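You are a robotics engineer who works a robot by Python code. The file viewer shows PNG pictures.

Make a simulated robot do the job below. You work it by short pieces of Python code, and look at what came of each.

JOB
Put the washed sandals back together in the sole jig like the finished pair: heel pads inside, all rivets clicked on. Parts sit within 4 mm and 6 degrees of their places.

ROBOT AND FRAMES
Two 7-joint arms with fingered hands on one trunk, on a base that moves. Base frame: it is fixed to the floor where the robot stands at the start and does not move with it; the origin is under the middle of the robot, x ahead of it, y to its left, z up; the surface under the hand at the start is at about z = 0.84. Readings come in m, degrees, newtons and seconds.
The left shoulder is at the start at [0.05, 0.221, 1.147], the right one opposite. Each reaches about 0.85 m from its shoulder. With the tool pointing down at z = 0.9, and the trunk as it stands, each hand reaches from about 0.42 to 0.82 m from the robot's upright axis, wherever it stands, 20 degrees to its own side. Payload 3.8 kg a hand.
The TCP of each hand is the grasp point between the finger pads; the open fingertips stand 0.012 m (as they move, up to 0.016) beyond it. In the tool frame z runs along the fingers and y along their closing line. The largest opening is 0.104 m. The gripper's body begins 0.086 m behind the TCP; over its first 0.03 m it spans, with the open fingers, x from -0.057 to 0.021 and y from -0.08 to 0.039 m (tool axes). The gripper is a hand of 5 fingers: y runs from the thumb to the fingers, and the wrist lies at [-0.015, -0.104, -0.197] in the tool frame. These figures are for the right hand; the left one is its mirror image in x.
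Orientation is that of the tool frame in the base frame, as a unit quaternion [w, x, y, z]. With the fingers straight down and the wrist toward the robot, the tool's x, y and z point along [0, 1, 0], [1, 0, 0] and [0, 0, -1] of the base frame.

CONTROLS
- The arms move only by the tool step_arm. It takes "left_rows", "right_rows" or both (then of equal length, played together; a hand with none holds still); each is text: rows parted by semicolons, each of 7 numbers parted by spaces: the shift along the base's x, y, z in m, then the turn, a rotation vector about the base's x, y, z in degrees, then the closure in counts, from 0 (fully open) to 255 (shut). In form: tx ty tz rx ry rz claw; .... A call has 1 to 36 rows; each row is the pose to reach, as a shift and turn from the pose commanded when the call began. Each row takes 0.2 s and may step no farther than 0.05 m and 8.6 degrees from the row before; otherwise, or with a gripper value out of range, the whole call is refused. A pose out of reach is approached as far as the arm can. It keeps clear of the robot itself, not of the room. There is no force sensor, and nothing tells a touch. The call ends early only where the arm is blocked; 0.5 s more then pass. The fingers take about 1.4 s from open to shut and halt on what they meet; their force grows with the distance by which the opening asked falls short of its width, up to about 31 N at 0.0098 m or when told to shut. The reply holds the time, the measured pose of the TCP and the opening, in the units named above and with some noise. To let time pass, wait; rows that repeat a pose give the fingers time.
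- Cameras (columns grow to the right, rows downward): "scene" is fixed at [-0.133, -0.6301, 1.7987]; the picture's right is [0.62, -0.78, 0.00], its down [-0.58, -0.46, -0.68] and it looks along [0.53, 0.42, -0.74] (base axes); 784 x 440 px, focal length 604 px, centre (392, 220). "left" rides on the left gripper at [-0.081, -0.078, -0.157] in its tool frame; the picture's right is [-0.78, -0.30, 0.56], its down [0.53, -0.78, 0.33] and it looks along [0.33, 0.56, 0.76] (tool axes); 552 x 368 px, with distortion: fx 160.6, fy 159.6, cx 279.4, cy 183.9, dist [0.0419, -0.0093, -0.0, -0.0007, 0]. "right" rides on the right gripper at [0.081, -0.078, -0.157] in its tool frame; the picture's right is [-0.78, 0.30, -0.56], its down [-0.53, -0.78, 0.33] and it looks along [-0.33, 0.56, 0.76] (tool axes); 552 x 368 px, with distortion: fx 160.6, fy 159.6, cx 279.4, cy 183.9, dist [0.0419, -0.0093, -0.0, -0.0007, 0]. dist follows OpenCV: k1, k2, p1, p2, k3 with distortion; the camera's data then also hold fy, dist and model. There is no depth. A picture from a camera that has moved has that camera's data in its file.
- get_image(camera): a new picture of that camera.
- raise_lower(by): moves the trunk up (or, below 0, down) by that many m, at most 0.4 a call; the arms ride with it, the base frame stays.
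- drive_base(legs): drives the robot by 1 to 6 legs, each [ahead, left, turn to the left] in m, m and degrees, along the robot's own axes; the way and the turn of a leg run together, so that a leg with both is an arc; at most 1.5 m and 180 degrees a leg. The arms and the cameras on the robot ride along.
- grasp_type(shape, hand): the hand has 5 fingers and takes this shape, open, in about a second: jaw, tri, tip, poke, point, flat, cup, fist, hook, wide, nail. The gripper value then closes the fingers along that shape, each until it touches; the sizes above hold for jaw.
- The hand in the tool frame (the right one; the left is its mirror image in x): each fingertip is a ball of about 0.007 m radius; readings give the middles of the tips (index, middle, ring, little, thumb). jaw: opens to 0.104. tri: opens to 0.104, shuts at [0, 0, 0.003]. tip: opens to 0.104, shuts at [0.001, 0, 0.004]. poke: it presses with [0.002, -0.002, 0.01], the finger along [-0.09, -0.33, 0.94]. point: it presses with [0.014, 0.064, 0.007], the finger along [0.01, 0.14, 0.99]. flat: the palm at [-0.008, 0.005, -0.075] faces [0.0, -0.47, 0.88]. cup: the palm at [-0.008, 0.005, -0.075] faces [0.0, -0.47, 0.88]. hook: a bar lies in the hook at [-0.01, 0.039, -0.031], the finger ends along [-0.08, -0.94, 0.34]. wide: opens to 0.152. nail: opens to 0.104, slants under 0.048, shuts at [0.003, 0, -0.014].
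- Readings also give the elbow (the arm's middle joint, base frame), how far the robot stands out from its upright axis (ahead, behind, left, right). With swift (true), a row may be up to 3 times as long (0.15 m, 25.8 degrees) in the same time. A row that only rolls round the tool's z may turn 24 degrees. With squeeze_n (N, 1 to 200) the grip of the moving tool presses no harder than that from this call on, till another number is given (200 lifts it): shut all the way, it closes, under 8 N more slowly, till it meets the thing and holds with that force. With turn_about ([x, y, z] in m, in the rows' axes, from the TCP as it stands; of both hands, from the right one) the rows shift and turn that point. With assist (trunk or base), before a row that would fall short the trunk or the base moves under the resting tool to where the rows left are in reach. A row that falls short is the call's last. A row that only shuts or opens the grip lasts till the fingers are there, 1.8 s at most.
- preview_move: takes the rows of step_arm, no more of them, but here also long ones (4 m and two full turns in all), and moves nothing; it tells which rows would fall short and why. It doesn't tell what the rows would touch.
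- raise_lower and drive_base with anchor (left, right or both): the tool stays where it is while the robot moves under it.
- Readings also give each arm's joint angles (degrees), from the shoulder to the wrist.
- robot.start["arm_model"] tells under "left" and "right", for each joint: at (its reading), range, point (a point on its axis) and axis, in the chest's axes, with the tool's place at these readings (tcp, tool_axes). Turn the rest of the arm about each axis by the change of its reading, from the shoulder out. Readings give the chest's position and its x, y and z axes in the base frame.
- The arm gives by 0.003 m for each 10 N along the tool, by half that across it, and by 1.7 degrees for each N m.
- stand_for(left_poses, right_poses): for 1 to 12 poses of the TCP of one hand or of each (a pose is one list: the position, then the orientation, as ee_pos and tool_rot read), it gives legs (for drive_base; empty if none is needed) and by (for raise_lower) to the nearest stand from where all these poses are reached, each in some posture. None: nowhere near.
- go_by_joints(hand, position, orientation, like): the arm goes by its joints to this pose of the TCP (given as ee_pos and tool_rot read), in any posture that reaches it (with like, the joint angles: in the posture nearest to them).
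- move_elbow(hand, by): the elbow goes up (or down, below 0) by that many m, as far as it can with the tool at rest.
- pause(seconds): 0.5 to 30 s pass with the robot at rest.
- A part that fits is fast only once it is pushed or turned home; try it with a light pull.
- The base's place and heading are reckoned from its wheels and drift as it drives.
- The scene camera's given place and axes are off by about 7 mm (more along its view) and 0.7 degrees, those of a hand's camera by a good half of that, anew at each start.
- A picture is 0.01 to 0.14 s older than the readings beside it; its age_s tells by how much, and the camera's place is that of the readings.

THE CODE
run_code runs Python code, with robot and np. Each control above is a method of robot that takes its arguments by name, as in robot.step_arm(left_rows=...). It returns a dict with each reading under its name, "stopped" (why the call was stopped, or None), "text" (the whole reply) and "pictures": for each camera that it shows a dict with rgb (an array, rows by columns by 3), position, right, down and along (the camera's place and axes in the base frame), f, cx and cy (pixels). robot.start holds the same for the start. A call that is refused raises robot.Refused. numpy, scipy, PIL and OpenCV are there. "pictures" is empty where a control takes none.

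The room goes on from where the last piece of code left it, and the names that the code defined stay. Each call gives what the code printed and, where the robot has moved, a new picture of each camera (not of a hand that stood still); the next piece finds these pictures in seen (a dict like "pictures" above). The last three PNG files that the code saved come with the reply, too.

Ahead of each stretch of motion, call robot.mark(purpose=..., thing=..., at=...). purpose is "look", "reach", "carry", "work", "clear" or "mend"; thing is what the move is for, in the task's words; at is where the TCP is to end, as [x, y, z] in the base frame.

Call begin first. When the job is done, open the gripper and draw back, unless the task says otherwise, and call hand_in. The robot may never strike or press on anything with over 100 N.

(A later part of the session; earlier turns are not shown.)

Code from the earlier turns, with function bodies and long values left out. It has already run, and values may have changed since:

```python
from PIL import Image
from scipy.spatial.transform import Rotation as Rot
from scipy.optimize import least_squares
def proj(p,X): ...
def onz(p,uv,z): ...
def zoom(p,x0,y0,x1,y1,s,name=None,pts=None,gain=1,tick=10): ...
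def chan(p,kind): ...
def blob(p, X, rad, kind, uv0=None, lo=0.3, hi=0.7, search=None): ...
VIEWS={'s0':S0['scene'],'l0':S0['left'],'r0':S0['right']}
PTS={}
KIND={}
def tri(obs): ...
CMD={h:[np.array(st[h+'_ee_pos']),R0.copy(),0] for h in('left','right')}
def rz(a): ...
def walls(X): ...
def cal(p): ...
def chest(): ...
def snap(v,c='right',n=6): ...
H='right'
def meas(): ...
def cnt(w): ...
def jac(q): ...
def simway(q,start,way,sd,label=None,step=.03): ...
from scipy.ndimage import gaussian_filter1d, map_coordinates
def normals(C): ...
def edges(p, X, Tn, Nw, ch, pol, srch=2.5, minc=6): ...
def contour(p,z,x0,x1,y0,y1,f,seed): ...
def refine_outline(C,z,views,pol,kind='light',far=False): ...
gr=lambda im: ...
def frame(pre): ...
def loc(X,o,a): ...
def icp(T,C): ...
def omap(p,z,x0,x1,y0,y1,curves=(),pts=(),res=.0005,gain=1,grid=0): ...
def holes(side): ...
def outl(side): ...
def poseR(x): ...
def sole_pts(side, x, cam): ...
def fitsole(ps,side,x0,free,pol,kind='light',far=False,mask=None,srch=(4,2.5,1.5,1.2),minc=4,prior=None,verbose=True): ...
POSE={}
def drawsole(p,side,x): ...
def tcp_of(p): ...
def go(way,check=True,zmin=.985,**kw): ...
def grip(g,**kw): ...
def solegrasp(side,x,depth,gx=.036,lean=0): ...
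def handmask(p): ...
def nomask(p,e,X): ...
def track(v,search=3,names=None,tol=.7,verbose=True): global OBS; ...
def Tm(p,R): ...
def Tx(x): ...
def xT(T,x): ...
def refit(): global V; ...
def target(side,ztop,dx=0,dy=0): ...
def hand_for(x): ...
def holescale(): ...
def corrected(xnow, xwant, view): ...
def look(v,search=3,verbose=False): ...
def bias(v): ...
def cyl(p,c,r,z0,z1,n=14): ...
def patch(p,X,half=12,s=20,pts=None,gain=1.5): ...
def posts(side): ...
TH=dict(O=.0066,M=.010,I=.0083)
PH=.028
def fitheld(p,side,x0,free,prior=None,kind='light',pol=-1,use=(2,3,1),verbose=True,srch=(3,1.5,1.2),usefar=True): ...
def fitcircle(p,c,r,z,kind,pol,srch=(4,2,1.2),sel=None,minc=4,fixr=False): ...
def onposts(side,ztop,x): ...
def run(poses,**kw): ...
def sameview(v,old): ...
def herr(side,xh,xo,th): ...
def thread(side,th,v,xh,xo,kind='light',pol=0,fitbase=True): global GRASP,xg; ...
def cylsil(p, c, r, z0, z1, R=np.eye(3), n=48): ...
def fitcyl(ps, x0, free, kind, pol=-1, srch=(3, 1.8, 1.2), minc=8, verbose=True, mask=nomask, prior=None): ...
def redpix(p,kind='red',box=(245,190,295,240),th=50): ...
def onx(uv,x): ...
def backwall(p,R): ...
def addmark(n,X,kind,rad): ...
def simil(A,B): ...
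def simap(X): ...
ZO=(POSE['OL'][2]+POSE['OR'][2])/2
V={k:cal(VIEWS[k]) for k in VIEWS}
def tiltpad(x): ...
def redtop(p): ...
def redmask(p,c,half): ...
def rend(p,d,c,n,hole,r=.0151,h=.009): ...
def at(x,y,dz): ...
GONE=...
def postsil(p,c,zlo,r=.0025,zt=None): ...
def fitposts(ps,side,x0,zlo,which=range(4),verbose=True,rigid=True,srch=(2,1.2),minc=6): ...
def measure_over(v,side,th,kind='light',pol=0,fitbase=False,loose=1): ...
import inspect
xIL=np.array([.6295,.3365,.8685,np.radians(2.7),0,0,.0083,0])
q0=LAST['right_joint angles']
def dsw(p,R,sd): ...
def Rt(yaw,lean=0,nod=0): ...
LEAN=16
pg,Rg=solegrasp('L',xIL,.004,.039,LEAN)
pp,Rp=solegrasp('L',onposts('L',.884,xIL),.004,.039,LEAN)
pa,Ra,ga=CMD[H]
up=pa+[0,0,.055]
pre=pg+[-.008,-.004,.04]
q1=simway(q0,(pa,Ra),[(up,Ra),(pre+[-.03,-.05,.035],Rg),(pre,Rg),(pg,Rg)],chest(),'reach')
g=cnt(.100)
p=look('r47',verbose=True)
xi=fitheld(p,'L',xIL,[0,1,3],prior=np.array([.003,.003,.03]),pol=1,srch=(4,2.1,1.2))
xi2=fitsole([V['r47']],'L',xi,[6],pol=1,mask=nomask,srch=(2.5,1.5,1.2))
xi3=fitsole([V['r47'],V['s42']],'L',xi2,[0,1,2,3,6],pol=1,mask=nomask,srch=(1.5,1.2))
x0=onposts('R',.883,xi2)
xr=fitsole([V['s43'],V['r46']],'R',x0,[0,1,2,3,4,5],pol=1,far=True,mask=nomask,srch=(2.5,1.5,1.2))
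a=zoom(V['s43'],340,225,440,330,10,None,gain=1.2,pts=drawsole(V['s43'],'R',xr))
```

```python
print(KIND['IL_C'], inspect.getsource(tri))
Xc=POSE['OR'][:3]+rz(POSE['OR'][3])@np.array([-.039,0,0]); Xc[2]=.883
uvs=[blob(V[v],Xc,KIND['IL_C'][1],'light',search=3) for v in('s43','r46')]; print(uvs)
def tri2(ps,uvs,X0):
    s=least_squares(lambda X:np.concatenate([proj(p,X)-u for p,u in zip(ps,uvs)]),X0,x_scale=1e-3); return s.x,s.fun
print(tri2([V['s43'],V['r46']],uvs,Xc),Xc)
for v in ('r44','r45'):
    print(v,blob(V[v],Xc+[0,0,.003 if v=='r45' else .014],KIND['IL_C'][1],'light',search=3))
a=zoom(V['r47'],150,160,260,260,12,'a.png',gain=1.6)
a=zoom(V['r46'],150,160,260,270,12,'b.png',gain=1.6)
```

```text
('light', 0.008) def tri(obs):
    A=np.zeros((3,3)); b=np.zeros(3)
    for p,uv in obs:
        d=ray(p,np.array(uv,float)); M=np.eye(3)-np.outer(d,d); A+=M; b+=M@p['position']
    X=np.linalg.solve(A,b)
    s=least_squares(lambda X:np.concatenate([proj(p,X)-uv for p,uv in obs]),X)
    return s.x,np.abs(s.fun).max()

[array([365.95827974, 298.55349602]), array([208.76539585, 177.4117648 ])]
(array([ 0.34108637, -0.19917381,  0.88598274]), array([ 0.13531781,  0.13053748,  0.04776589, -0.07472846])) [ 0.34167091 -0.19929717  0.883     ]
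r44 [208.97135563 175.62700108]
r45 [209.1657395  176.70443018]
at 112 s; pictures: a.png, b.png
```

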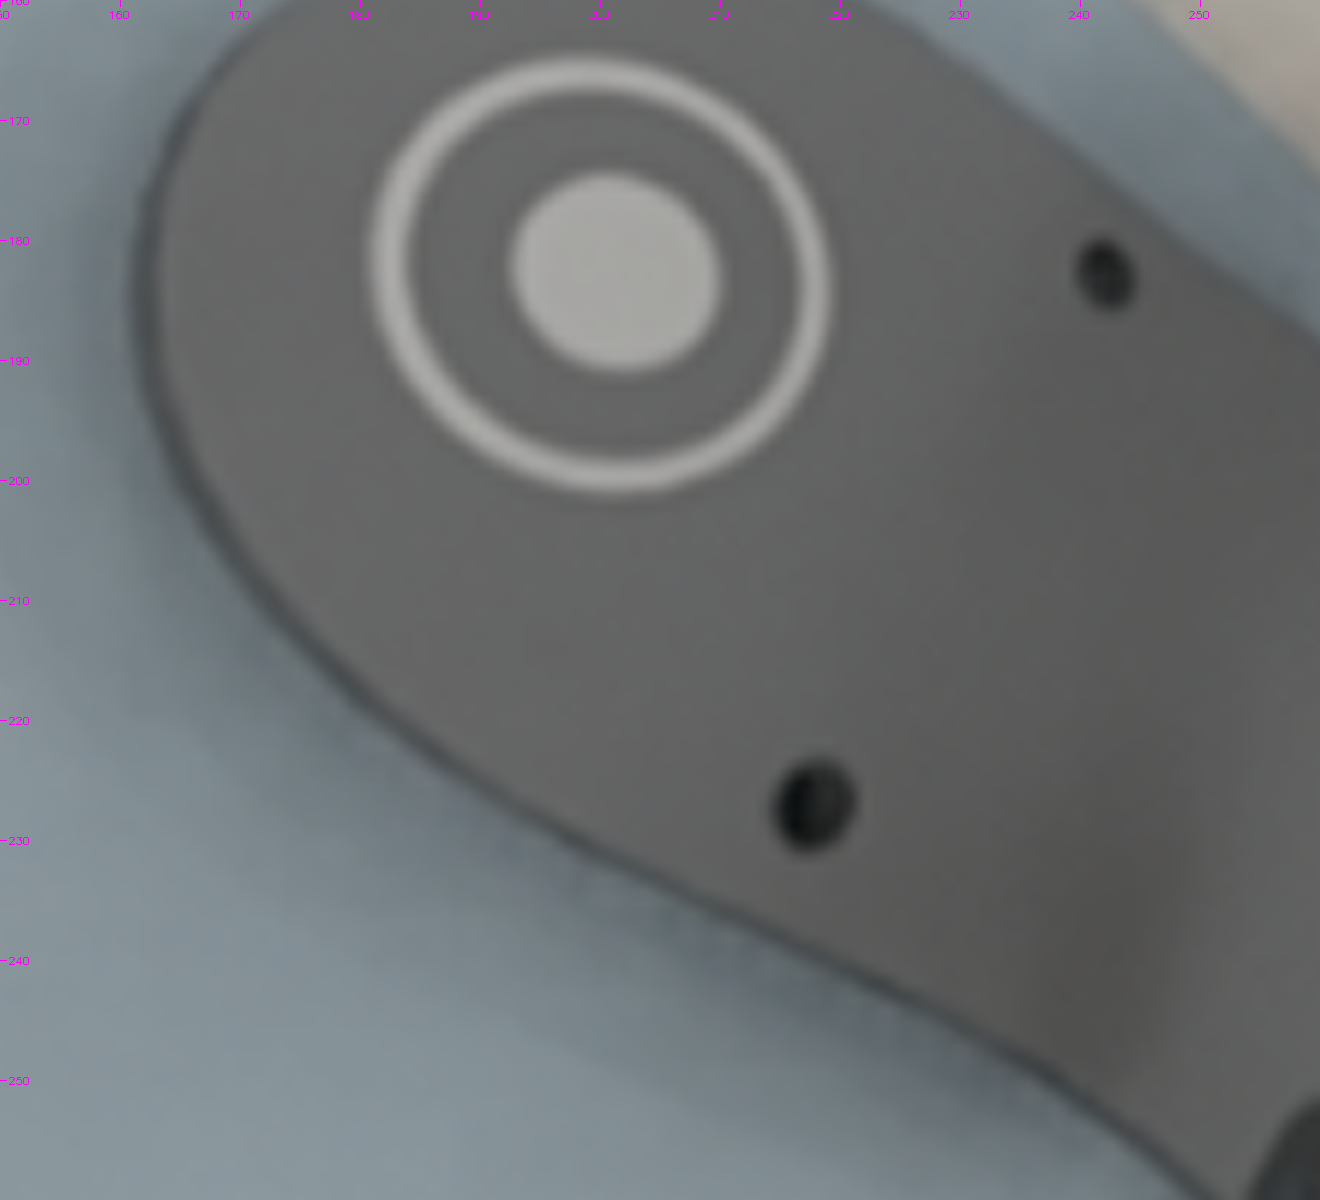

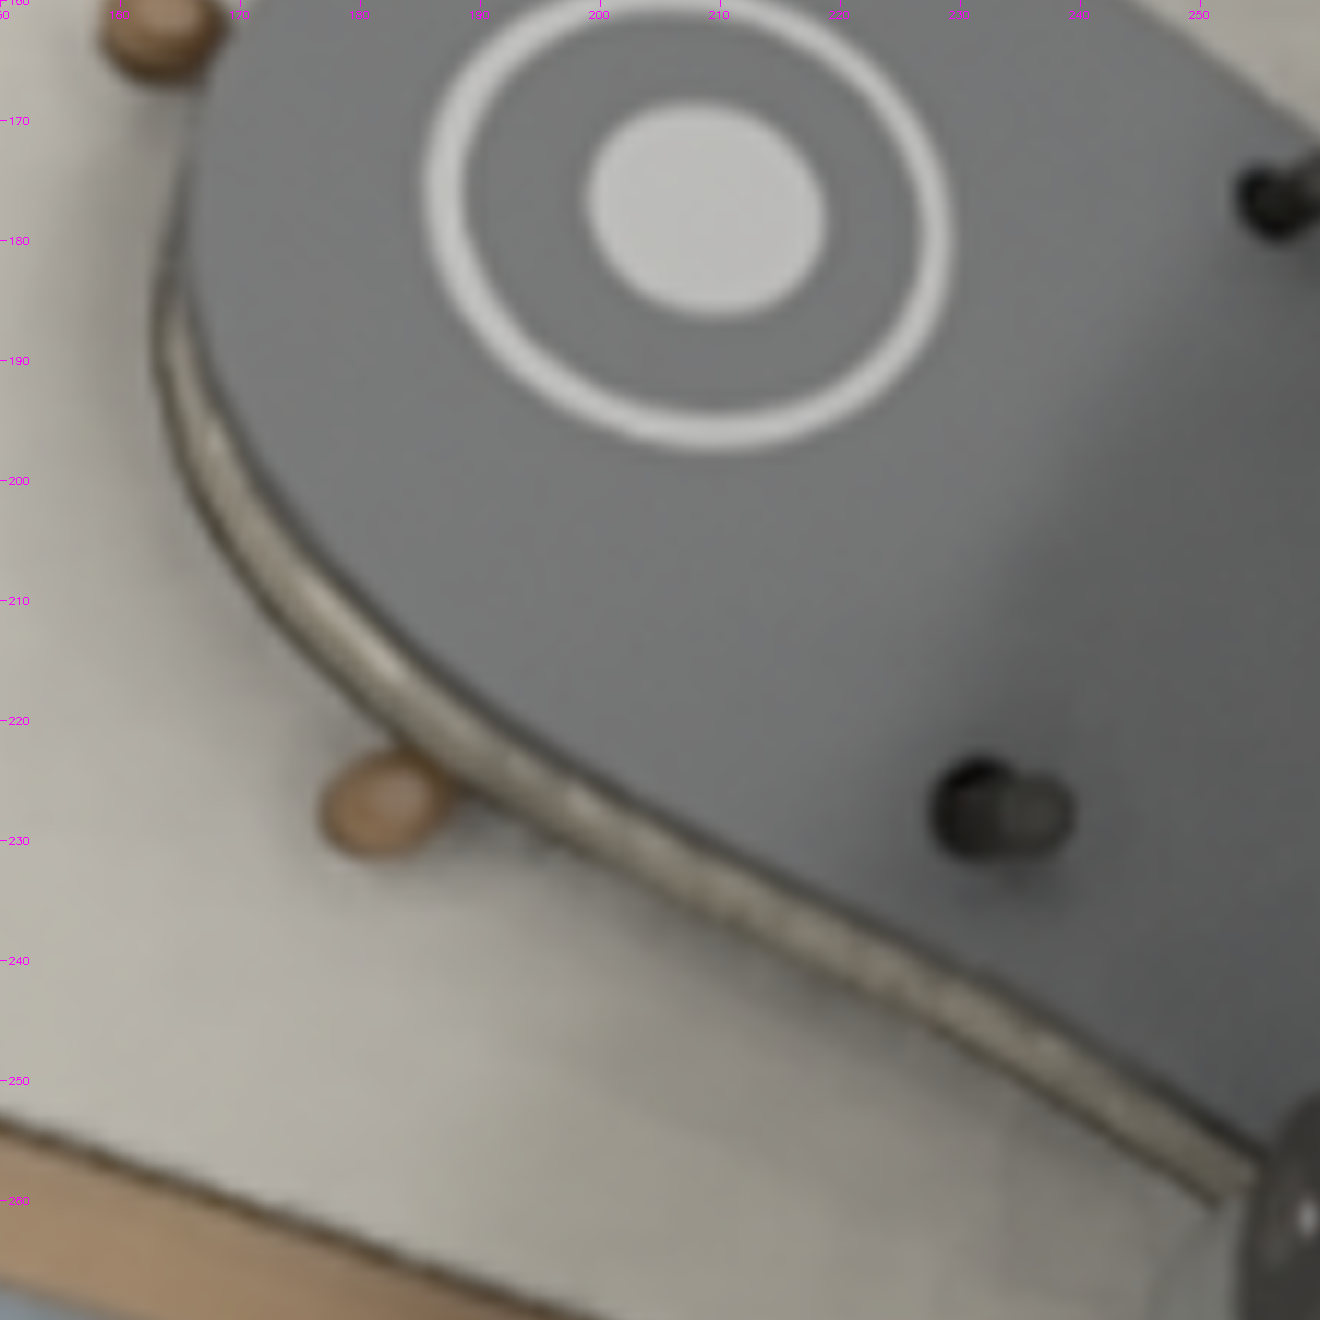

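```python
for v in V:
    if v[0]!='r': continue
    p=cal(VIEWS[v]) if v in VIEWS else V[v]
    uv=proj(p,np.array([[.62,-.43,.88],[.62,-.56,.88],[.64,-.24,.87],[.53,-.55,.88],[.425,.333,.88],[.325,.325,.87]]))
    al=(np.array([[.62,-.43,.88],[.62,-.56,.88],[.64,-.24,.87],[.53,-.55,.88],[.425,.333,.88],[.325,.325,.87]])-p['position']); d=np.linalg.norm(al,axis=1); c=al@p['along']/d
    hm=handmask(p); s=''
    for k,(u,dd,cc) in enumerate(zip(uv,d,c)):
        if cc>.3 and 10<u[0]<542 and 10<u[1]<358 and not hm[int(u[1]),int(u[0])]: s+=f" {['F1','F2','gR','bR','bL','gL'][k]}:{dd:.2f}"
    print(v,p['position'].round(2),s)
zoom(V['s43'],500,195,680,375,8,'a.png',gain=1.2)
```

```text
Traceback (most recent call last):
  File "code99", line 7, in <module>
    hm=handmask(p); s=''
  File "code37", line 4, in handmask
    tc=toolcam(); m=np.zeros(p['rgb'].shape[:2],np.uint8); T=p['tips']; uv=proj(tc,T); d=np.linalg.norm(T-tc['position'],axis=1)
                                                             ~^^^^^^^^
KeyError: 'tips'
at 112 s; pictures: none, as the robot has not moved
```

```python
TG=np.array([[.62,-.43,.88],[.62,-.56,.88],[.64,-.24,.87],[.53,-.55,.88],[.425,.333,.88],[.325,.325,.87]])
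for v in VIEWS:
    if VIEWS[v]['name']=='scene': continue
    p=cal(VIEWS[v])
    uv=proj(p,TG); al=TG-p['position']; d=np.linalg.norm(al,axis=1); c=al@p['along']/d
    hm=handmask(p if 'tips' in p else VIEWS['r47']); s=''
    for k,(u,dd,cc) in enumerate(zip(uv,d,c)):
        if cc>.3 and 10<u[0]<542 and 10<u[1]<358 and (p['name']=='left' or not hm[int(u[1]),int(u[0])]): s+=f" {['F1','F2','gR','bR','bL','gL'][k]}:{dd:.2f}"
    print(v,p['position'].round(2),s)
zoom(V['s43'],500,195,680,375,8,'a.png',gain=1.2)
```

```text
l0 [0.39 0.02 1.28]  gR:0.54 bL:0.51 gL:0.51
r0 [ 0.33 -0.2   1.23]  gR:0.47
l1 [0.16 0.08 1.28]  bL:0.54 gL:0.50
r1 [ 0.25 -0.12  1.23]  F1:0.60 F2:0.67 bR:0.62 bL:0.60 gL:0.58
r2 [0.25 0.14 1.23]  gR:0.65 bL:0.43 gL:0.41
r3 [0.25 0.14 1.16]  gR:0.61 bL:0.38 gL:0.35
r4 [0.32 0.14 1.08]  gL:0.28
r5 [0.32 0.14 1.09]  gL:0.28
r6 [0.33 0.13 1.01]  gL:0.24
r7 [0.33 0.13 1.01]  gL:0.24
r8 [ 0.34 -0.15  1.02]  bL:0.51 gL:0.49
r9 [ 0.34 -0.15  1.02]  bL:0.50 gL:0.49
r10 [ 0.34 -0.15  1.01]  bL:0.50 gL:0.49
r11 [ 0.34 -0.15  1.02]  bL:0.51 gL:0.50
r12 [0.58 0.15 1.05] 
r13 [0.58 0.15 1.  ] 
r14 [0.58 0.15 1.  ] 
r15 [ 0.33 -0.27  1.02]  gR:0.34 bL:0.62 gL:0.61
r16 [ 0.33 -0.27  1.01]  gR:0.34 bL:0.62 gL:0.61
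r17 [ 0.33 -0.27  1.01]  gR:0.34 bL:0.62 gL:0.61
r18 [0.34 0.02 1.02]  bL:0.36 gL:0.34
r19 [0.34 0.02 1.02]  bL:0.36 gL:0.34
r20 [ 0.35 -0.27  1.06]  gR:0.35 bL:0.63 gL:0.62
r21 [ 0.35 -0.27  1.05]  gR:0.34 bL:0.63 gL:0.62
r22 [ 0.35 -0.27  1.05]  gR:0.34 bL:0.63 gL:0.62
r23 [ 0.35 -0.27  1.02]  gR:0.33 bL:0.62 gL:0.62
r24 [ 0.35 -0.27  1.02]  gR:0.33 bL:0.62 gL:0.61
r25 [0.6  0.03 1.01] 
r26 [0.6  0.03 1.01] 
r27 [ 0.33 -0.14  1.04]  bL:0.51 gL:0.50
r28 [ 0.33 -0.14  1.02]  bL:0.50 gL:0.49
r29 [ 0.33 -0.14  1.02]  bL:0.50 gL:0.49
r30 [ 0.42 -0.42  1.03]  F2:0.29 gR:0.33
r31 [ 0.42 -0.43  1.01]  gR:0.32
r32 [ 0.42 -0.43  1.03]  F2:0.28 gR:0.33
r33 [ 0.31 -0.29  1.04]  bL:0.65 gL:0.64
r34 [ 0.31 -0.29  1.04]  bL:0.65 gL:0.64
r35 [ 0.31 -0.29  1.04]  bL:0.65 gL:0.64
r36 [ 0.77 -0.08  1.04]  gR:0.27
r37 [ 0.77 -0.07  1.02]  gR:0.26
r38 [ 0.29 -0.15  1.05]  bL:0.53 gL:0.51
r39 [ 0.29 -0.15  1.04]  bL:0.53 gL:0.51
r40 [ 0.29 -0.15  1.04]  bL:0.53 gL:0.51
r41 [ 0.3  -0.12  1.04]  bL:0.50 gL:0.48
r42 [ 0.6  -0.08  1.01] 
r43 [ 0.6  -0.08  1.01] 
r44 [ 0.34 -0.26  1.04]  gR:0.35 bL:0.62 gL:0.61
r45 [ 0.34 -0.26  1.03]  gR:0.34 bL:0.62 gL:0.61
r46 [ 0.34 -0.26  1.03]  gR:0.34 bL:0.62 gL:0.61
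r47 [0.55 0.26 1.03]
at 112 s; pictures: a.png
```

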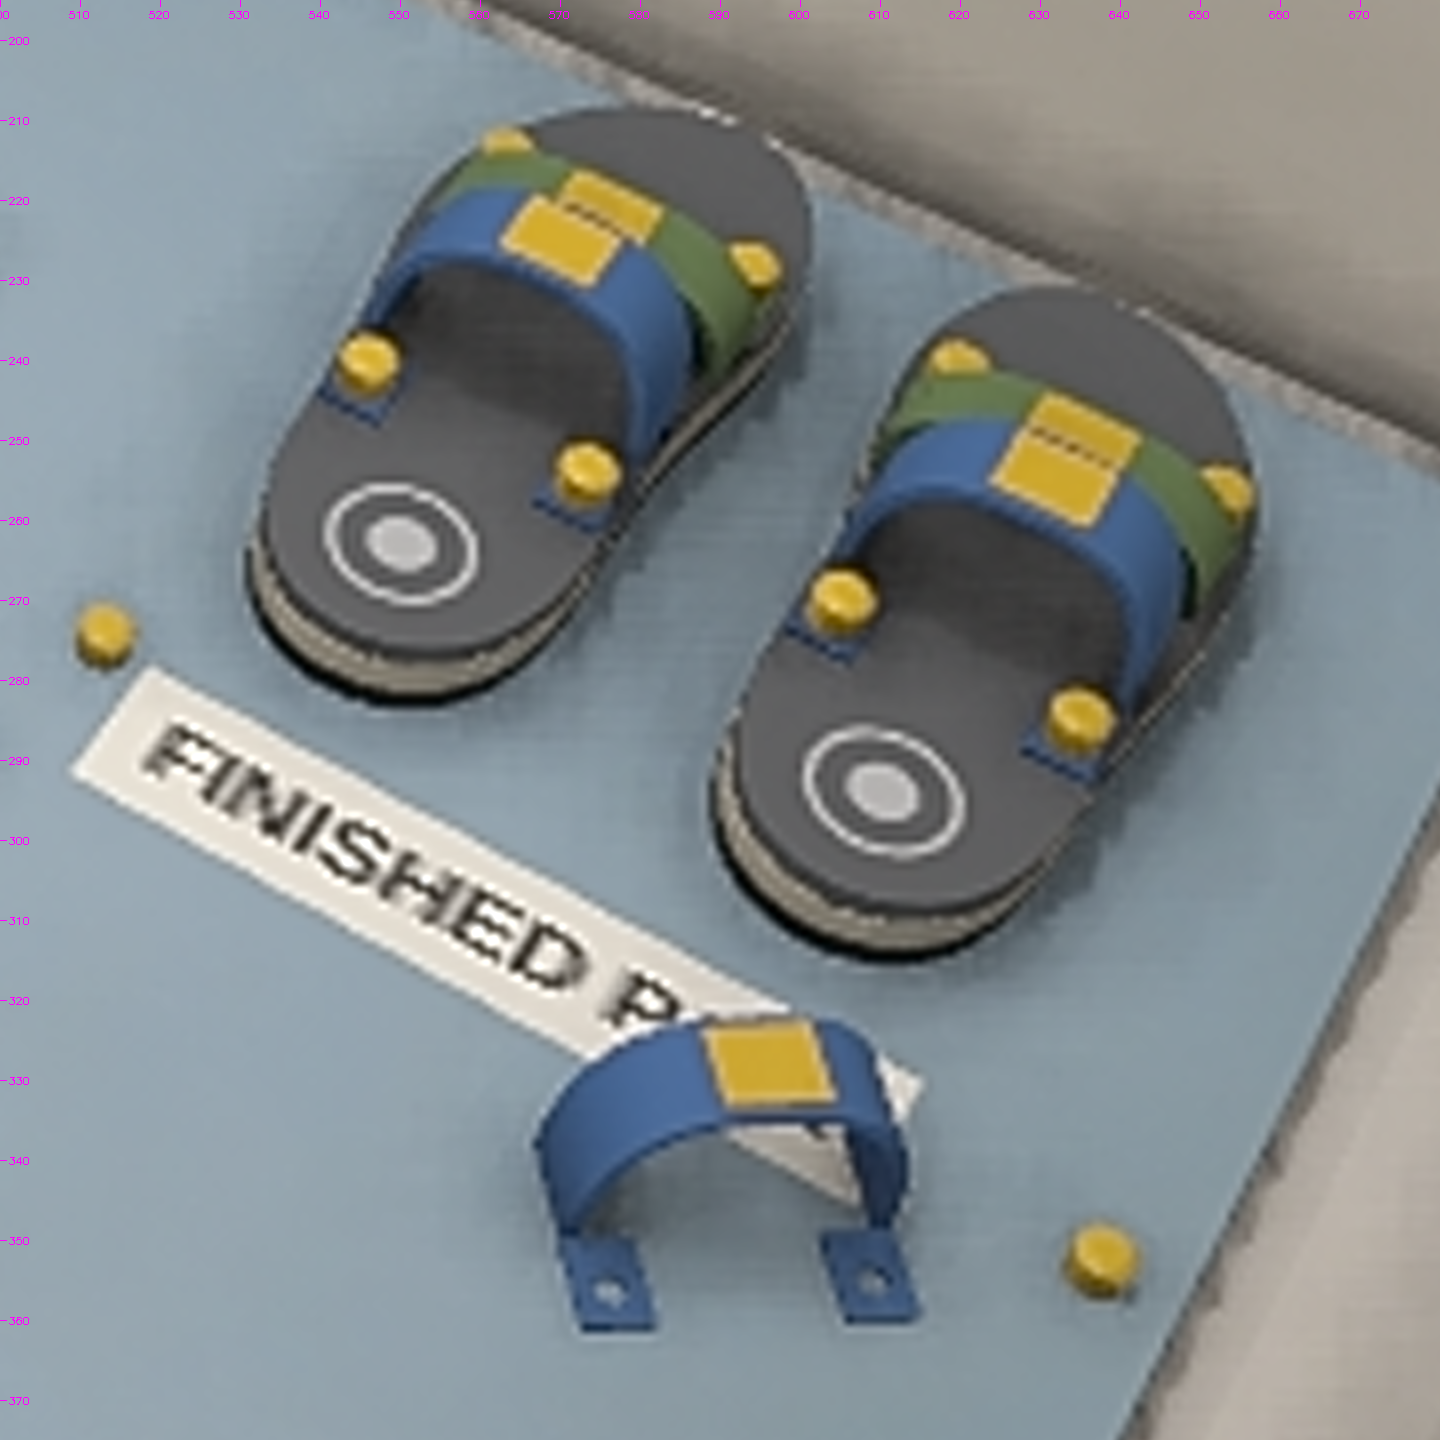

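```python
ps=V['s43']; ch_=chan(ps,'light')
def heelprof(uv_ring,ztop):
    C=onz(ps,np.array(uv_ring,float),ztop); d=(ps['position']-C)[:2]; a0=np.arctan2(d[1],d[0])
    out=[]
    zs=np.arange(-.034,.008,.0005); P=0
    for a in a0+np.radians(np.linspace(-12,12,9)):
        E=C+np.r_[np.cos(a),np.sin(a),0]*.034
        uv=proj(ps,E+zs[:,None]*[0,0,1]); P=P+map_coordinates(ch_,[uv[:,1],uv[:,0]],order=3)/9
    g=np.gradient(P); i=[k for k in range(1,len(g)-1) if abs(g[k])>1.2 and abs(g[k])>=abs(g[k-1]) and abs(g[k])>abs(g[k+1])]
    print([(round(zs[k]*1e3,1),round(g[k],1)) for k in i])
for uv,z in (((365.96,298.55),.884),((550.3,263),.8765),((610.5,294),.8765),((316.3,267),.878)): heelprof(uv,z)
```

```text
[(np.float64(-29.0), np.float32(-1.4)), (np.float64(-26.0), np.float32(1.7)), (np.float64(-21.0), np.float32(-17.6)), (np.float64(-14.5), np.float32(11.9)), (np.float64(-8.5), np.float32(1.6)), (np.float64(-3.0), np.float32(-9.0)), (np.float64(2.5), np.float32(6.6))]
[(np.float64(-26.0), np.float32(2.2)), (np.float64(-21.5), np.float32(-16.7)), (np.float64(-14.0), np.float32(14.2)), (np.float64(-10.0), np.float32(-2.8)), (np.float64(-7.0), np.float32(3.7)), (np.float64(-3.0), np.float32(-12.1)), (np.float64(3.0), np.float32(8.2))]
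[(np.float64(-25.5), np.float32(2.6)), (np.float64(-21.5), np.float32(-17.0)), (np.float64(-14.5), np.float32(14.1)), (np.float64(-10.0), np.float32(-2.8)), (np.float64(-7.0), np.float32(4.7)), (np.float64(-3.5), np.float32(-13.2)), (np.float64(3.5), np.float32(6.9))]
[(np.float64(-19.5), np.float32(-14.5)), (np.float64(-12.0), np.float32(12.6)), (np.float64(-7.0), np.float32(-4.8)), (np.float64(-2.0), np.float32(15.9)), (np.float64(2.5), np.float32(-3.8))]
at 112 s; pictures: none, as the robot has not moved
```

```python
TH['I']=.0065; xi=xi3.copy(); xi[6]=TH['I']
pg,Rg=solegrasp('L',xi,.0035,.039,LEAN); off=tcp_of(V['r47'])[0]-CMD[H][0]; print(pg,off)
robot.mark(purpose='reach',thing='left insole',at=list(pg.round(3)))
go([(pg-off+[0,0,.014],Rg,CMD[H][2],.02),(pg-off,Rg,CMD[H][2],.009)])
p=look('r48',verbose=True); print(tcp_of(p)[0].round(4),pg.round(4))
xi=fitheld(p,'L',xi,[0,1,2,3],prior=np.array([.002,.002,.002,.02]),pol=1,srch=(3,2.1,1.2))
t,Rr=tcp_of(p); T=p['tips']; print((T@Rr.T+t-xi[:3]).round(4))
zoom(p,140,100,400,320,5,'a.png',gain=1.3,pts=drawsole(p,'L',xi))
```

```text
[0.66592918 0.3396098  0.86746491] [0.00042831 0.00165225 0.00182263]
t 113.2 stop None pos [0.6678 0.3375 0.8671] err [ 2.3 -0.5  1.5] rot [-0.36 -0.11 -0.19] w 0.0979 psi 57.5 elbow [0.3615, 0.0393, 1.035] q [92.8, 31.2, -53.1, 31.1, 80.6, -64.1, -62.0]
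r48 2 ['IL_RR', 'IL_C'] [-0.1  0.2 -0.2 -0.5 -0.1  0.7]
[0.6661 0.3374 0.8674] [0.6659 0.3396 0.8675]
L [0.628  0.3357 0.8678] yaw/roll/pitch [2.88 0.   0.  ] n 53 med 0.08 holes [(2, [262.25, 172.1], [-0.22, -0.23]), (3, [237.75, 222.93], [0.07, -0.23])]
[[ 0.0292  0.0568 -0.0068]
 [ 0.0462  0.0596 -0.0017]
 [ 0.0469 -0.0049  0.0589]
 [ 0.0563 -0.005   0.069 ]
 [ 0.0412 -0.0559 -0.0022]]
at 113 s; pictures: scene, right, a.png
```

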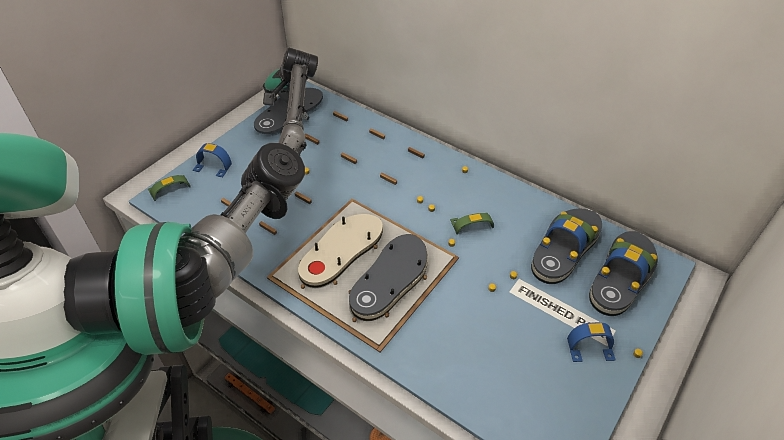

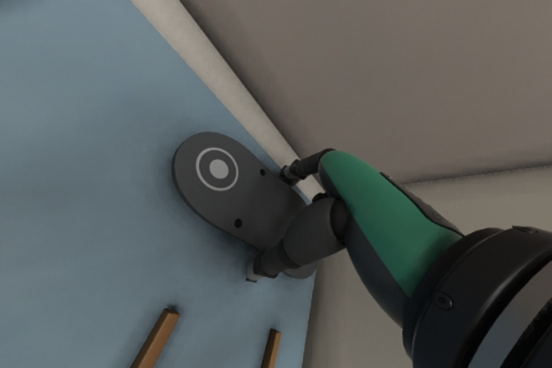

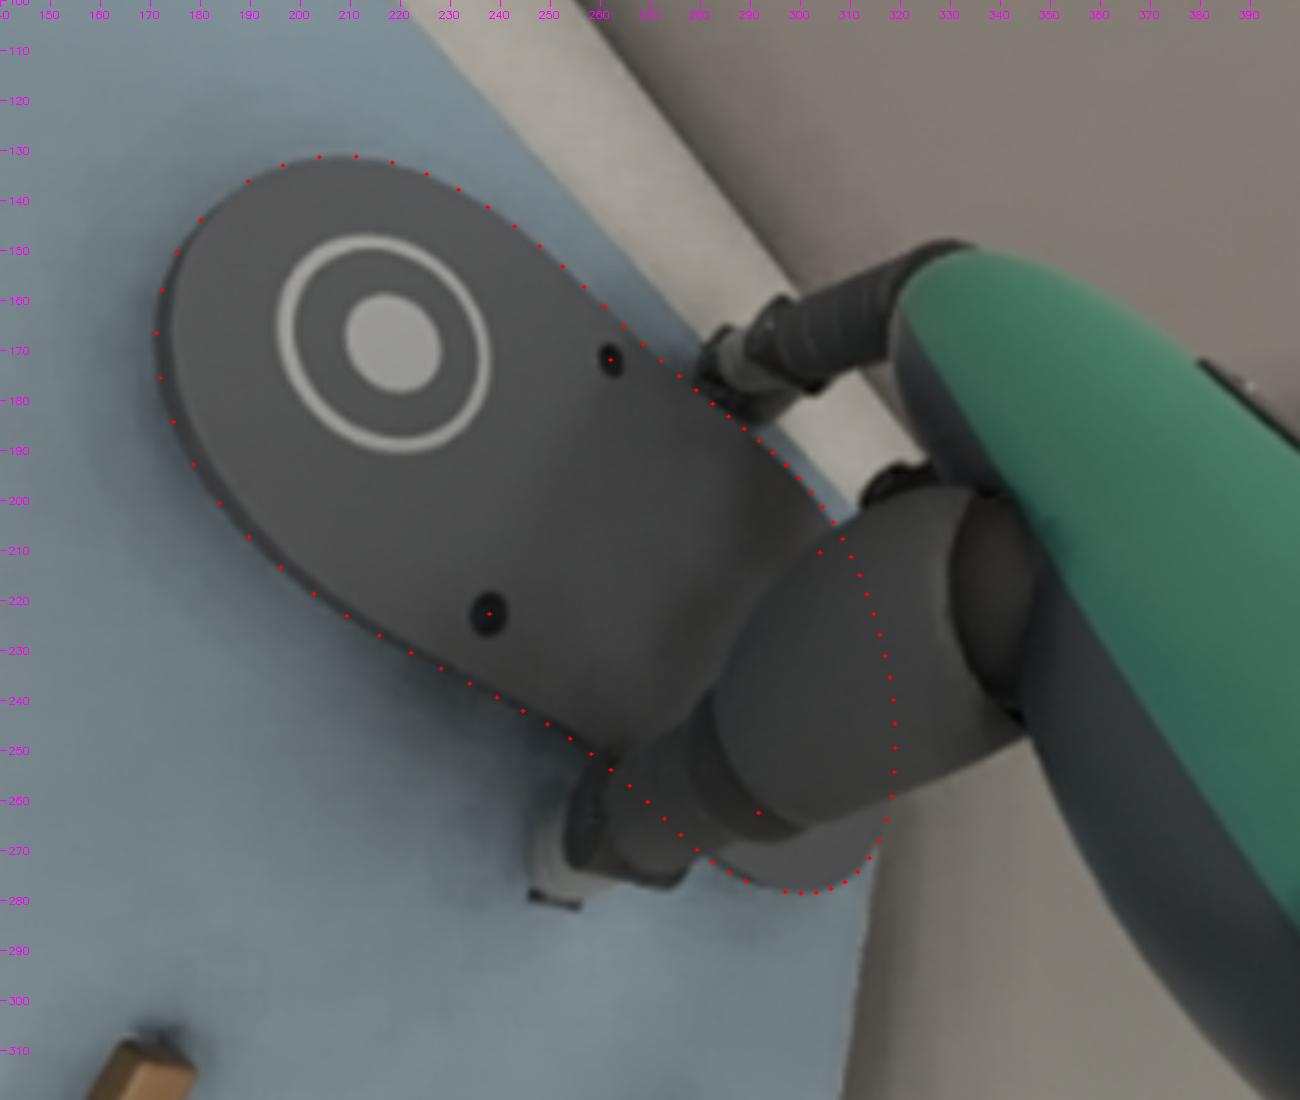

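```python
grip(255,squeeze_n=15)
for n in list(PTS):
    if n.startswith('IL_'): GONE.add(n) if isinstance(GONE,set) else GONE.append(n)
p=sameview('r49','r48')
xg=fitheld(p,'L',xi+[0,-.002,0,0,0,0,0,0],[0,1,2,3,4,5],prior=np.array([.003,.004,.001,.03,.015,.015]),pol=1,srch=(4,2.1,1.2))
GRASP=np.linalg.inv(Tm(*tcp_of(p)))@Tx(xg)
robot.mark(purpose='carry',thing='left insole',at=list(pp.round(3)))
pa,Ra,_=CMD[H]
go([(pa+[-.003,-.002,.022],Ra,255,.012)])
p=look('r50',verbose=True); xp=xT(Tm(*tcp_of(p))@GRASP,xg); print('pred',xp[:3].round(4),np.degrees(xp[3:6]).round(2))
xh=fitheld(p,'L',xp,[0,1,2,3,4,5],prior=np.array([.002,.002,.001,.02,.02,.03]),pol=1,srch=(4,2.1,1.2))
zoom(p,140,100,400,320,5,'a.png',gain=1.3,pts=drawsole(p,'L',xh))
```

```text
t 114.1 stop None pos [0.6676 0.3378 0.8672] err [ 2.1 -0.2  1.6] rot [-0.36 -0.11 -0.19] w 0.0918 psi 57.5 elbow [0.3623, 0.0444, 1.0361] q [92.8, 31.1, -53.1, 31.1, 80.6, -64.1, -62.0]
L [0.6285 0.3336 0.8685] yaw/roll/pitch [3.31 0.34 0.18] n 49 med 0.1 holes [(2, [261.99, 173.36], [-0.02, -0.07]), (3, [237.58, 225.3], [-0.0, 0.01])]
t 115.4 stop None pos [0.6636 0.3367 0.8874] err [ 1.1  0.7 -0.2] rot [-0.36 -0.11 -0.19] w 0.0901 psi 57.3 elbow [0.3663, 0.0352, 1.041] q [93.7, 32.6, -52.9, 34.5, 79.8, -66.1, -59.4]
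r50 0 [] [0. 0. 0. 0. 0. 0.]
pred [0.6258 0.3331 0.8888] [3.38 0.24 0.15]
L [0.6259 0.3358 0.8858] yaw/roll/pitch [ 2.68  0.48 -3.72] n 45 med 0.12 holes [(2, [261.43, 172.31], [-0.06, -0.02]), (3, [236.75, 222.32], [-0.0, 0.03])]
at 115 s; pictures: scene, right, a.png
```

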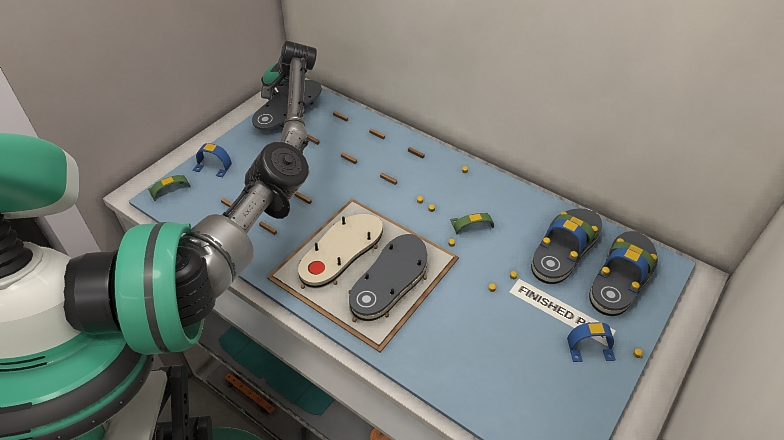

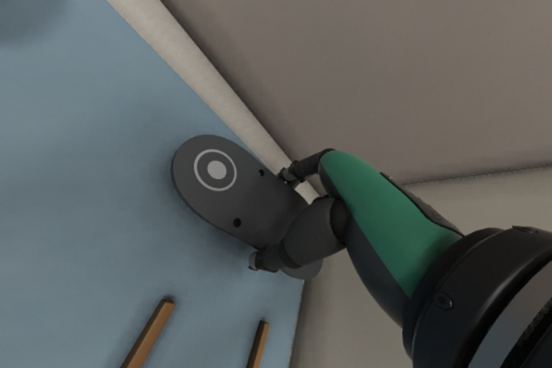

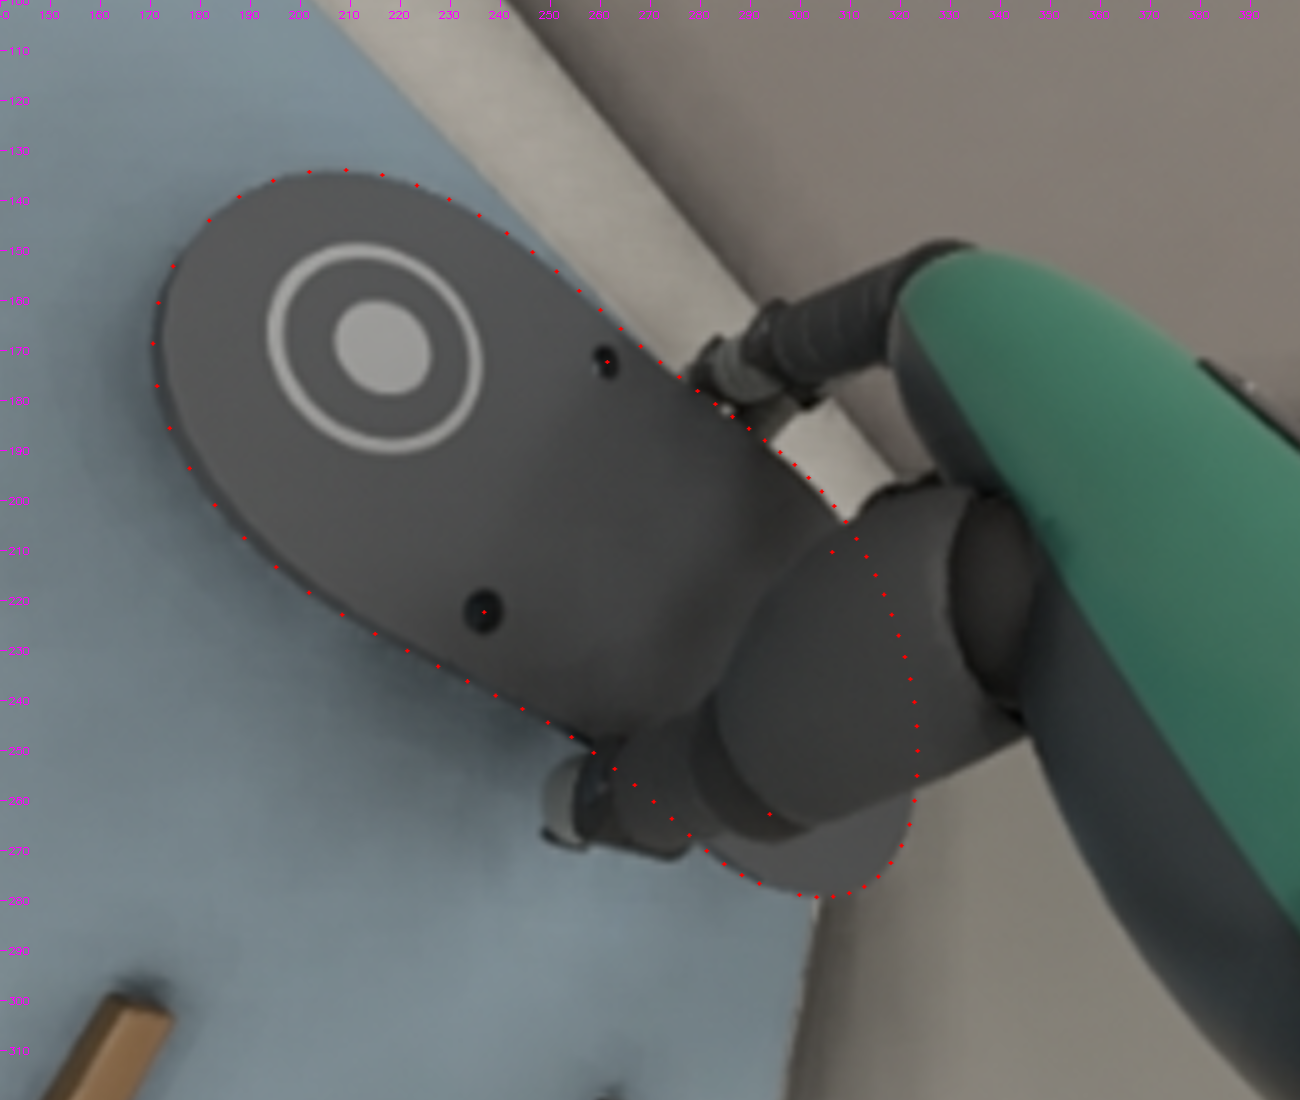

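```python
t,Rr=tcp_of(p); T=p['tips']; print(((T@Rr.T+t-xh[:3])@poseR(xh)).round(4))
p=sameview('r51','r50'); print(p['read']['right_grip_width'] if 'right_grip_width' in p['read'] else '',VIEWS['r51']['read'].get('t'),VIEWS['r51']['read'].get('right_grip_width'))
xh2=fitheld(p,'L',xh,[0,1,2,3,4,5],prior=np.array([.002,.002,.002,.03,.03,.05]),pol=1,srch=(2.1,1.2))
V['s44']=cal(snap('s44','scene'))
zoom(V['s44'],235,40,345,140,10,'a.png',gain=1.3,pts=drawsole(V['s44'],'L',xh2))
X=sole_pts('L',np.r_[0,0,0,0,0,0,.0065,0],np.array([0,0,1.]))[0]; print(X[(X[:,0]>.02)&(X[:,0]<.055)].round(4)[:,:2].tolist())
```

```text
[[ 0.0301  0.0477 -0.0091]
 [ 0.0479  0.0486 -0.0033]
 [ 0.0471 -0.0065  0.067 ]
 [ 0.0576 -0.007   0.0749]
 [ 0.0369 -0.048  -0.004 ]]
 None None
L [0.6259 0.3359 0.8857] yaw/roll/pitch [ 2.66  0.47 -3.74] n 45 med 0.12 holes [(2, [261.43, 172.31], [-0.05, -0.01]), (3, [236.76, 222.31], [-0.01, 0.02])]
[[0.0543, -0.0418], [0.0511, -0.0413], [0.048, -0.0408], [0.0448, -0.0404], [0.0416, -0.04], [0.0384, -0.0397], [0.0352, -0.0394], [0.0321, -0.0391], [0.0289, -0.039], [0.0257, -0.0389], [0.0225, -0.0389], [0.0217, 0.0407], [0.0249, 0.0411], [0.0281, 0.0416], [0.0312, 0.042], [0.0344, 0.0424], [0.0376, 0.0429], [0.0407, 0.0434], [0.0439, 0.0438], [0.0471, 0.0442], [0.0503, 0.0446], [0.0534, 0.045]]
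at 115 s; pictures: a.png
```

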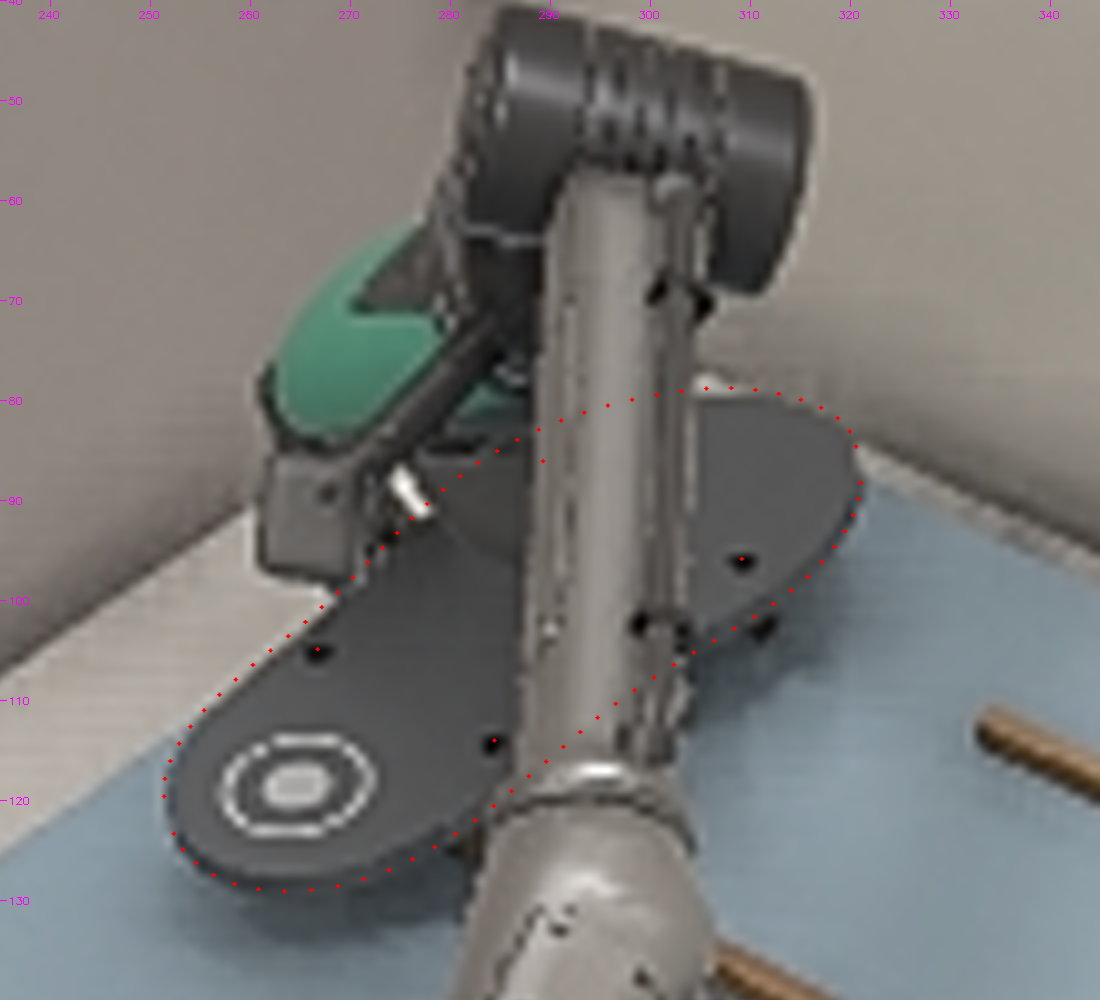

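```python
xg=xh2.copy(); GRASP=np.linalg.inv(Tm(*tcp_of(V['r50'])))@Tx(xg)
xw=onposts('L',ZO+PH+TH['I']+.0055,xg); ph,Rh=hand_for(xw); Rh=Rot.from_matrix(CMD[H][1]@tcp_of(V['r50'])[1].T).as_matrix()@Rh
ph=ph-np.array([.0008,0,.001]); pa,Ra,_=CMD[H]; print(ph,Rot.from_matrix(Rh@Rt(91.4,-12.3).T).as_rotvec(degrees=True))
robot.mark(purpose='carry',thing='left insole',at=list((ph-[0,0,.02]).round(3)))
go([(pa+[-.03,-.04,.04],Ra,255),(ph+[.02,.03,.03],Rh,255),(ph+[0,0,.012],Rh,255,.025),(ph,Rh,255,.012)])
xh,xo=measure_over('r52','L',TH['I'],'light',1,False,loose=2)
```

```text
[ 0.41136575 -0.07016102  0.90404022] [-0.47932754  0.02806308  0.18132764]
t 119.1 stop None pos [ 0.4128 -0.0718  0.9068] err [ 1.4 -1.6  2.8] rot [-0.49 -0.26 -0.07] w 0.09 psi 101.4 elbow [0.1043, -0.3369, 1.1321] q [86.5, 139.2, -76.6, 128.3, 129.6, -56.4, -70.8]
r52 7 ['pL_RR', 'pL_H', 'pR_FL', 'pR_RL', 'r2', 'r3', 'r4'] [-0.2 -0.3  0.   0.2  0.2 -1. ]
pred [ 0.3737 -0.071   0.906 ] [ 1.56 -0.22 -0.13]
L [ 0.3742 -0.0709  0.9054] yaw/roll/pitch [ 1.44 -0.35 -0.61] n 51 med 0.07 holes [(2, [261.64, 172.65], [-0.29, 0.06]), (3, [236.82, 222.5], [-0.0, 0.01])]
hole - post top (mm) [[-0.4, -0.5, 6.1], [-0.4, -0.5, 6.5], [-0.4, -0.5, 5.2], [-0.4, -0.5, 5.6]]
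at 119 s; pictures: scene, right, a.png
```

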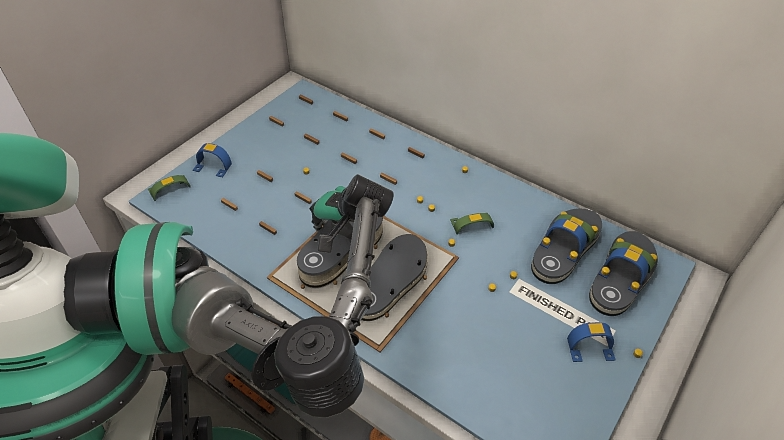

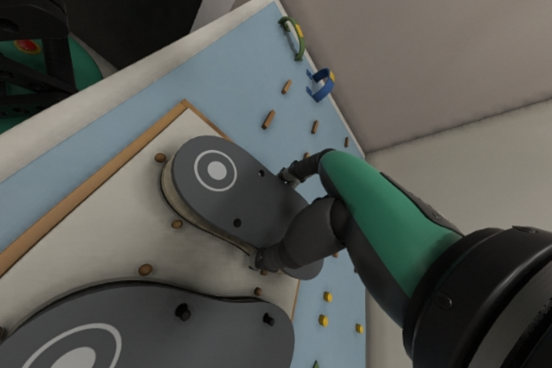

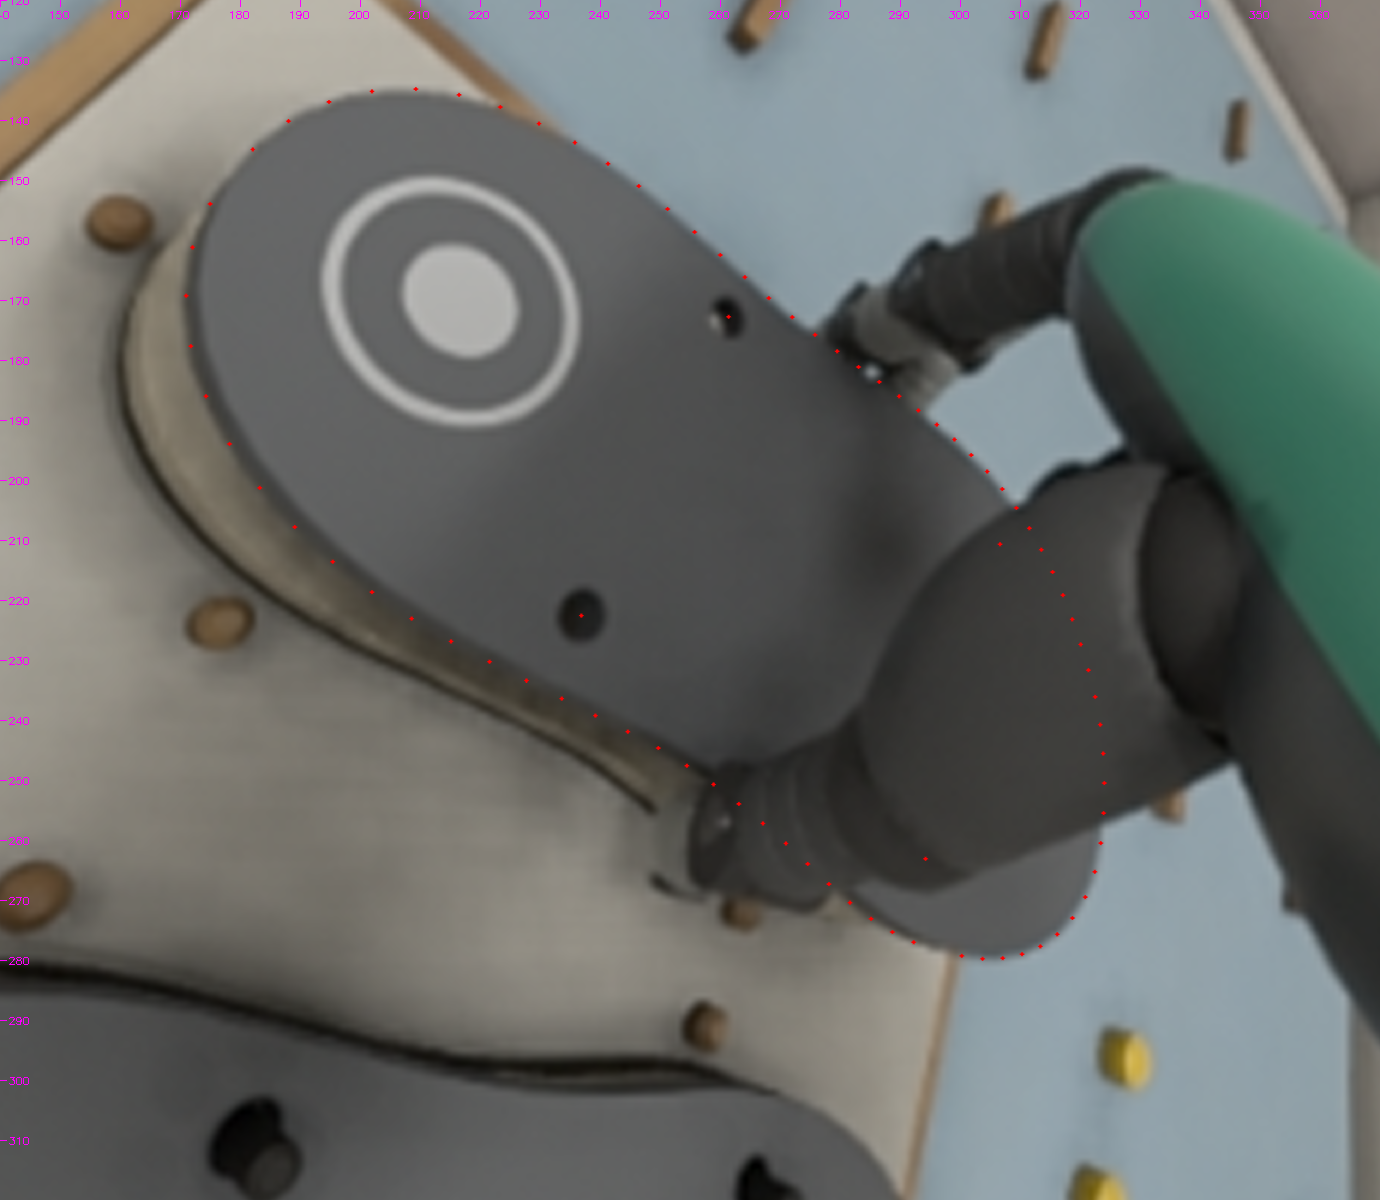

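```python
xh,xo=thread('L',TH['I'],'r52',xh,xo,pol=1,fitbase=False)
```

```text
t 119.6 stop None pos [ 0.4128 -0.0712  0.9025] err [ 1.  -1.5  2.3] rot [-0.24 -0.28 -0.01] w 0.09 psi 101.5 elbow [0.1055, -0.3375, 1.1327] q [86.6, 138.8, -77.3, 127.9, 129.8, -56.2, -71.1]
r52 8 ['pL_FR', 'pL_RR', 'pL_H', 'pR_FL', 'pR_RL', 'r2', 'r3', 'r4'] [ 0.2 -1.5  0.1  0.8  1.  -0.3]
pred [ 0.375  -0.0703  0.9024] [ 1.4  -0.   -0.27]
L [ 0.3752 -0.0706  0.9028] yaw/roll/pitch [ 1.45 -0.31  0.49] n 51 med 0.06 holes [(2, [261.83, 172.85], [-0.32, 0.08]), (3, [237.23, 222.9], [-0.03, -0.01])]
hole - post top (mm) [[0.5, -0.1, 1.9], [0.6, -0.1, 2.3], [0.5, -0.2, 2.6], [0.6, -0.2, 3.0]]
t 120.3 stop None pos [ 0.4122 -0.0699  0.8939] err [ 0.8 -0.3  1.2] rot [-0.24 -0.28 -0.01] w 0.09 psi 102.1 elbow [0.1076, -0.338, 1.1324] q [86.5, 138.6, -78.8, 128.2, 129.1, -54.9, -71.6]
r52 8 ['pL_FR', 'pL_RR', 'pL_H', 'pR_FL', 'pR_RL', 'r2', 'r3', 'r4'] [-0.3  0.2 -0.4 -0.4 -0.  -0.7]
pred [ 0.3749 -0.0698  0.8944] [ 1.4  -0.34  0.52]
L [ 0.3749 -0.0699  0.8945] yaw/roll/pitch [ 1.43 -0.32  0.6 ] n 44 med 0.11 holes [(2, [261.59, 173.1], [-0.07, -0.06]), (3, [237.21, 223.06], [-0.01, 0.02])]
hole - post top (mm) [[0.2, 0.5, -6.6], [0.3, 0.5, -6.2], [0.3, 0.5, -5.7], [0.3, 0.5, -5.4]]
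at 120 s; pictures: scene, right, a.png
```

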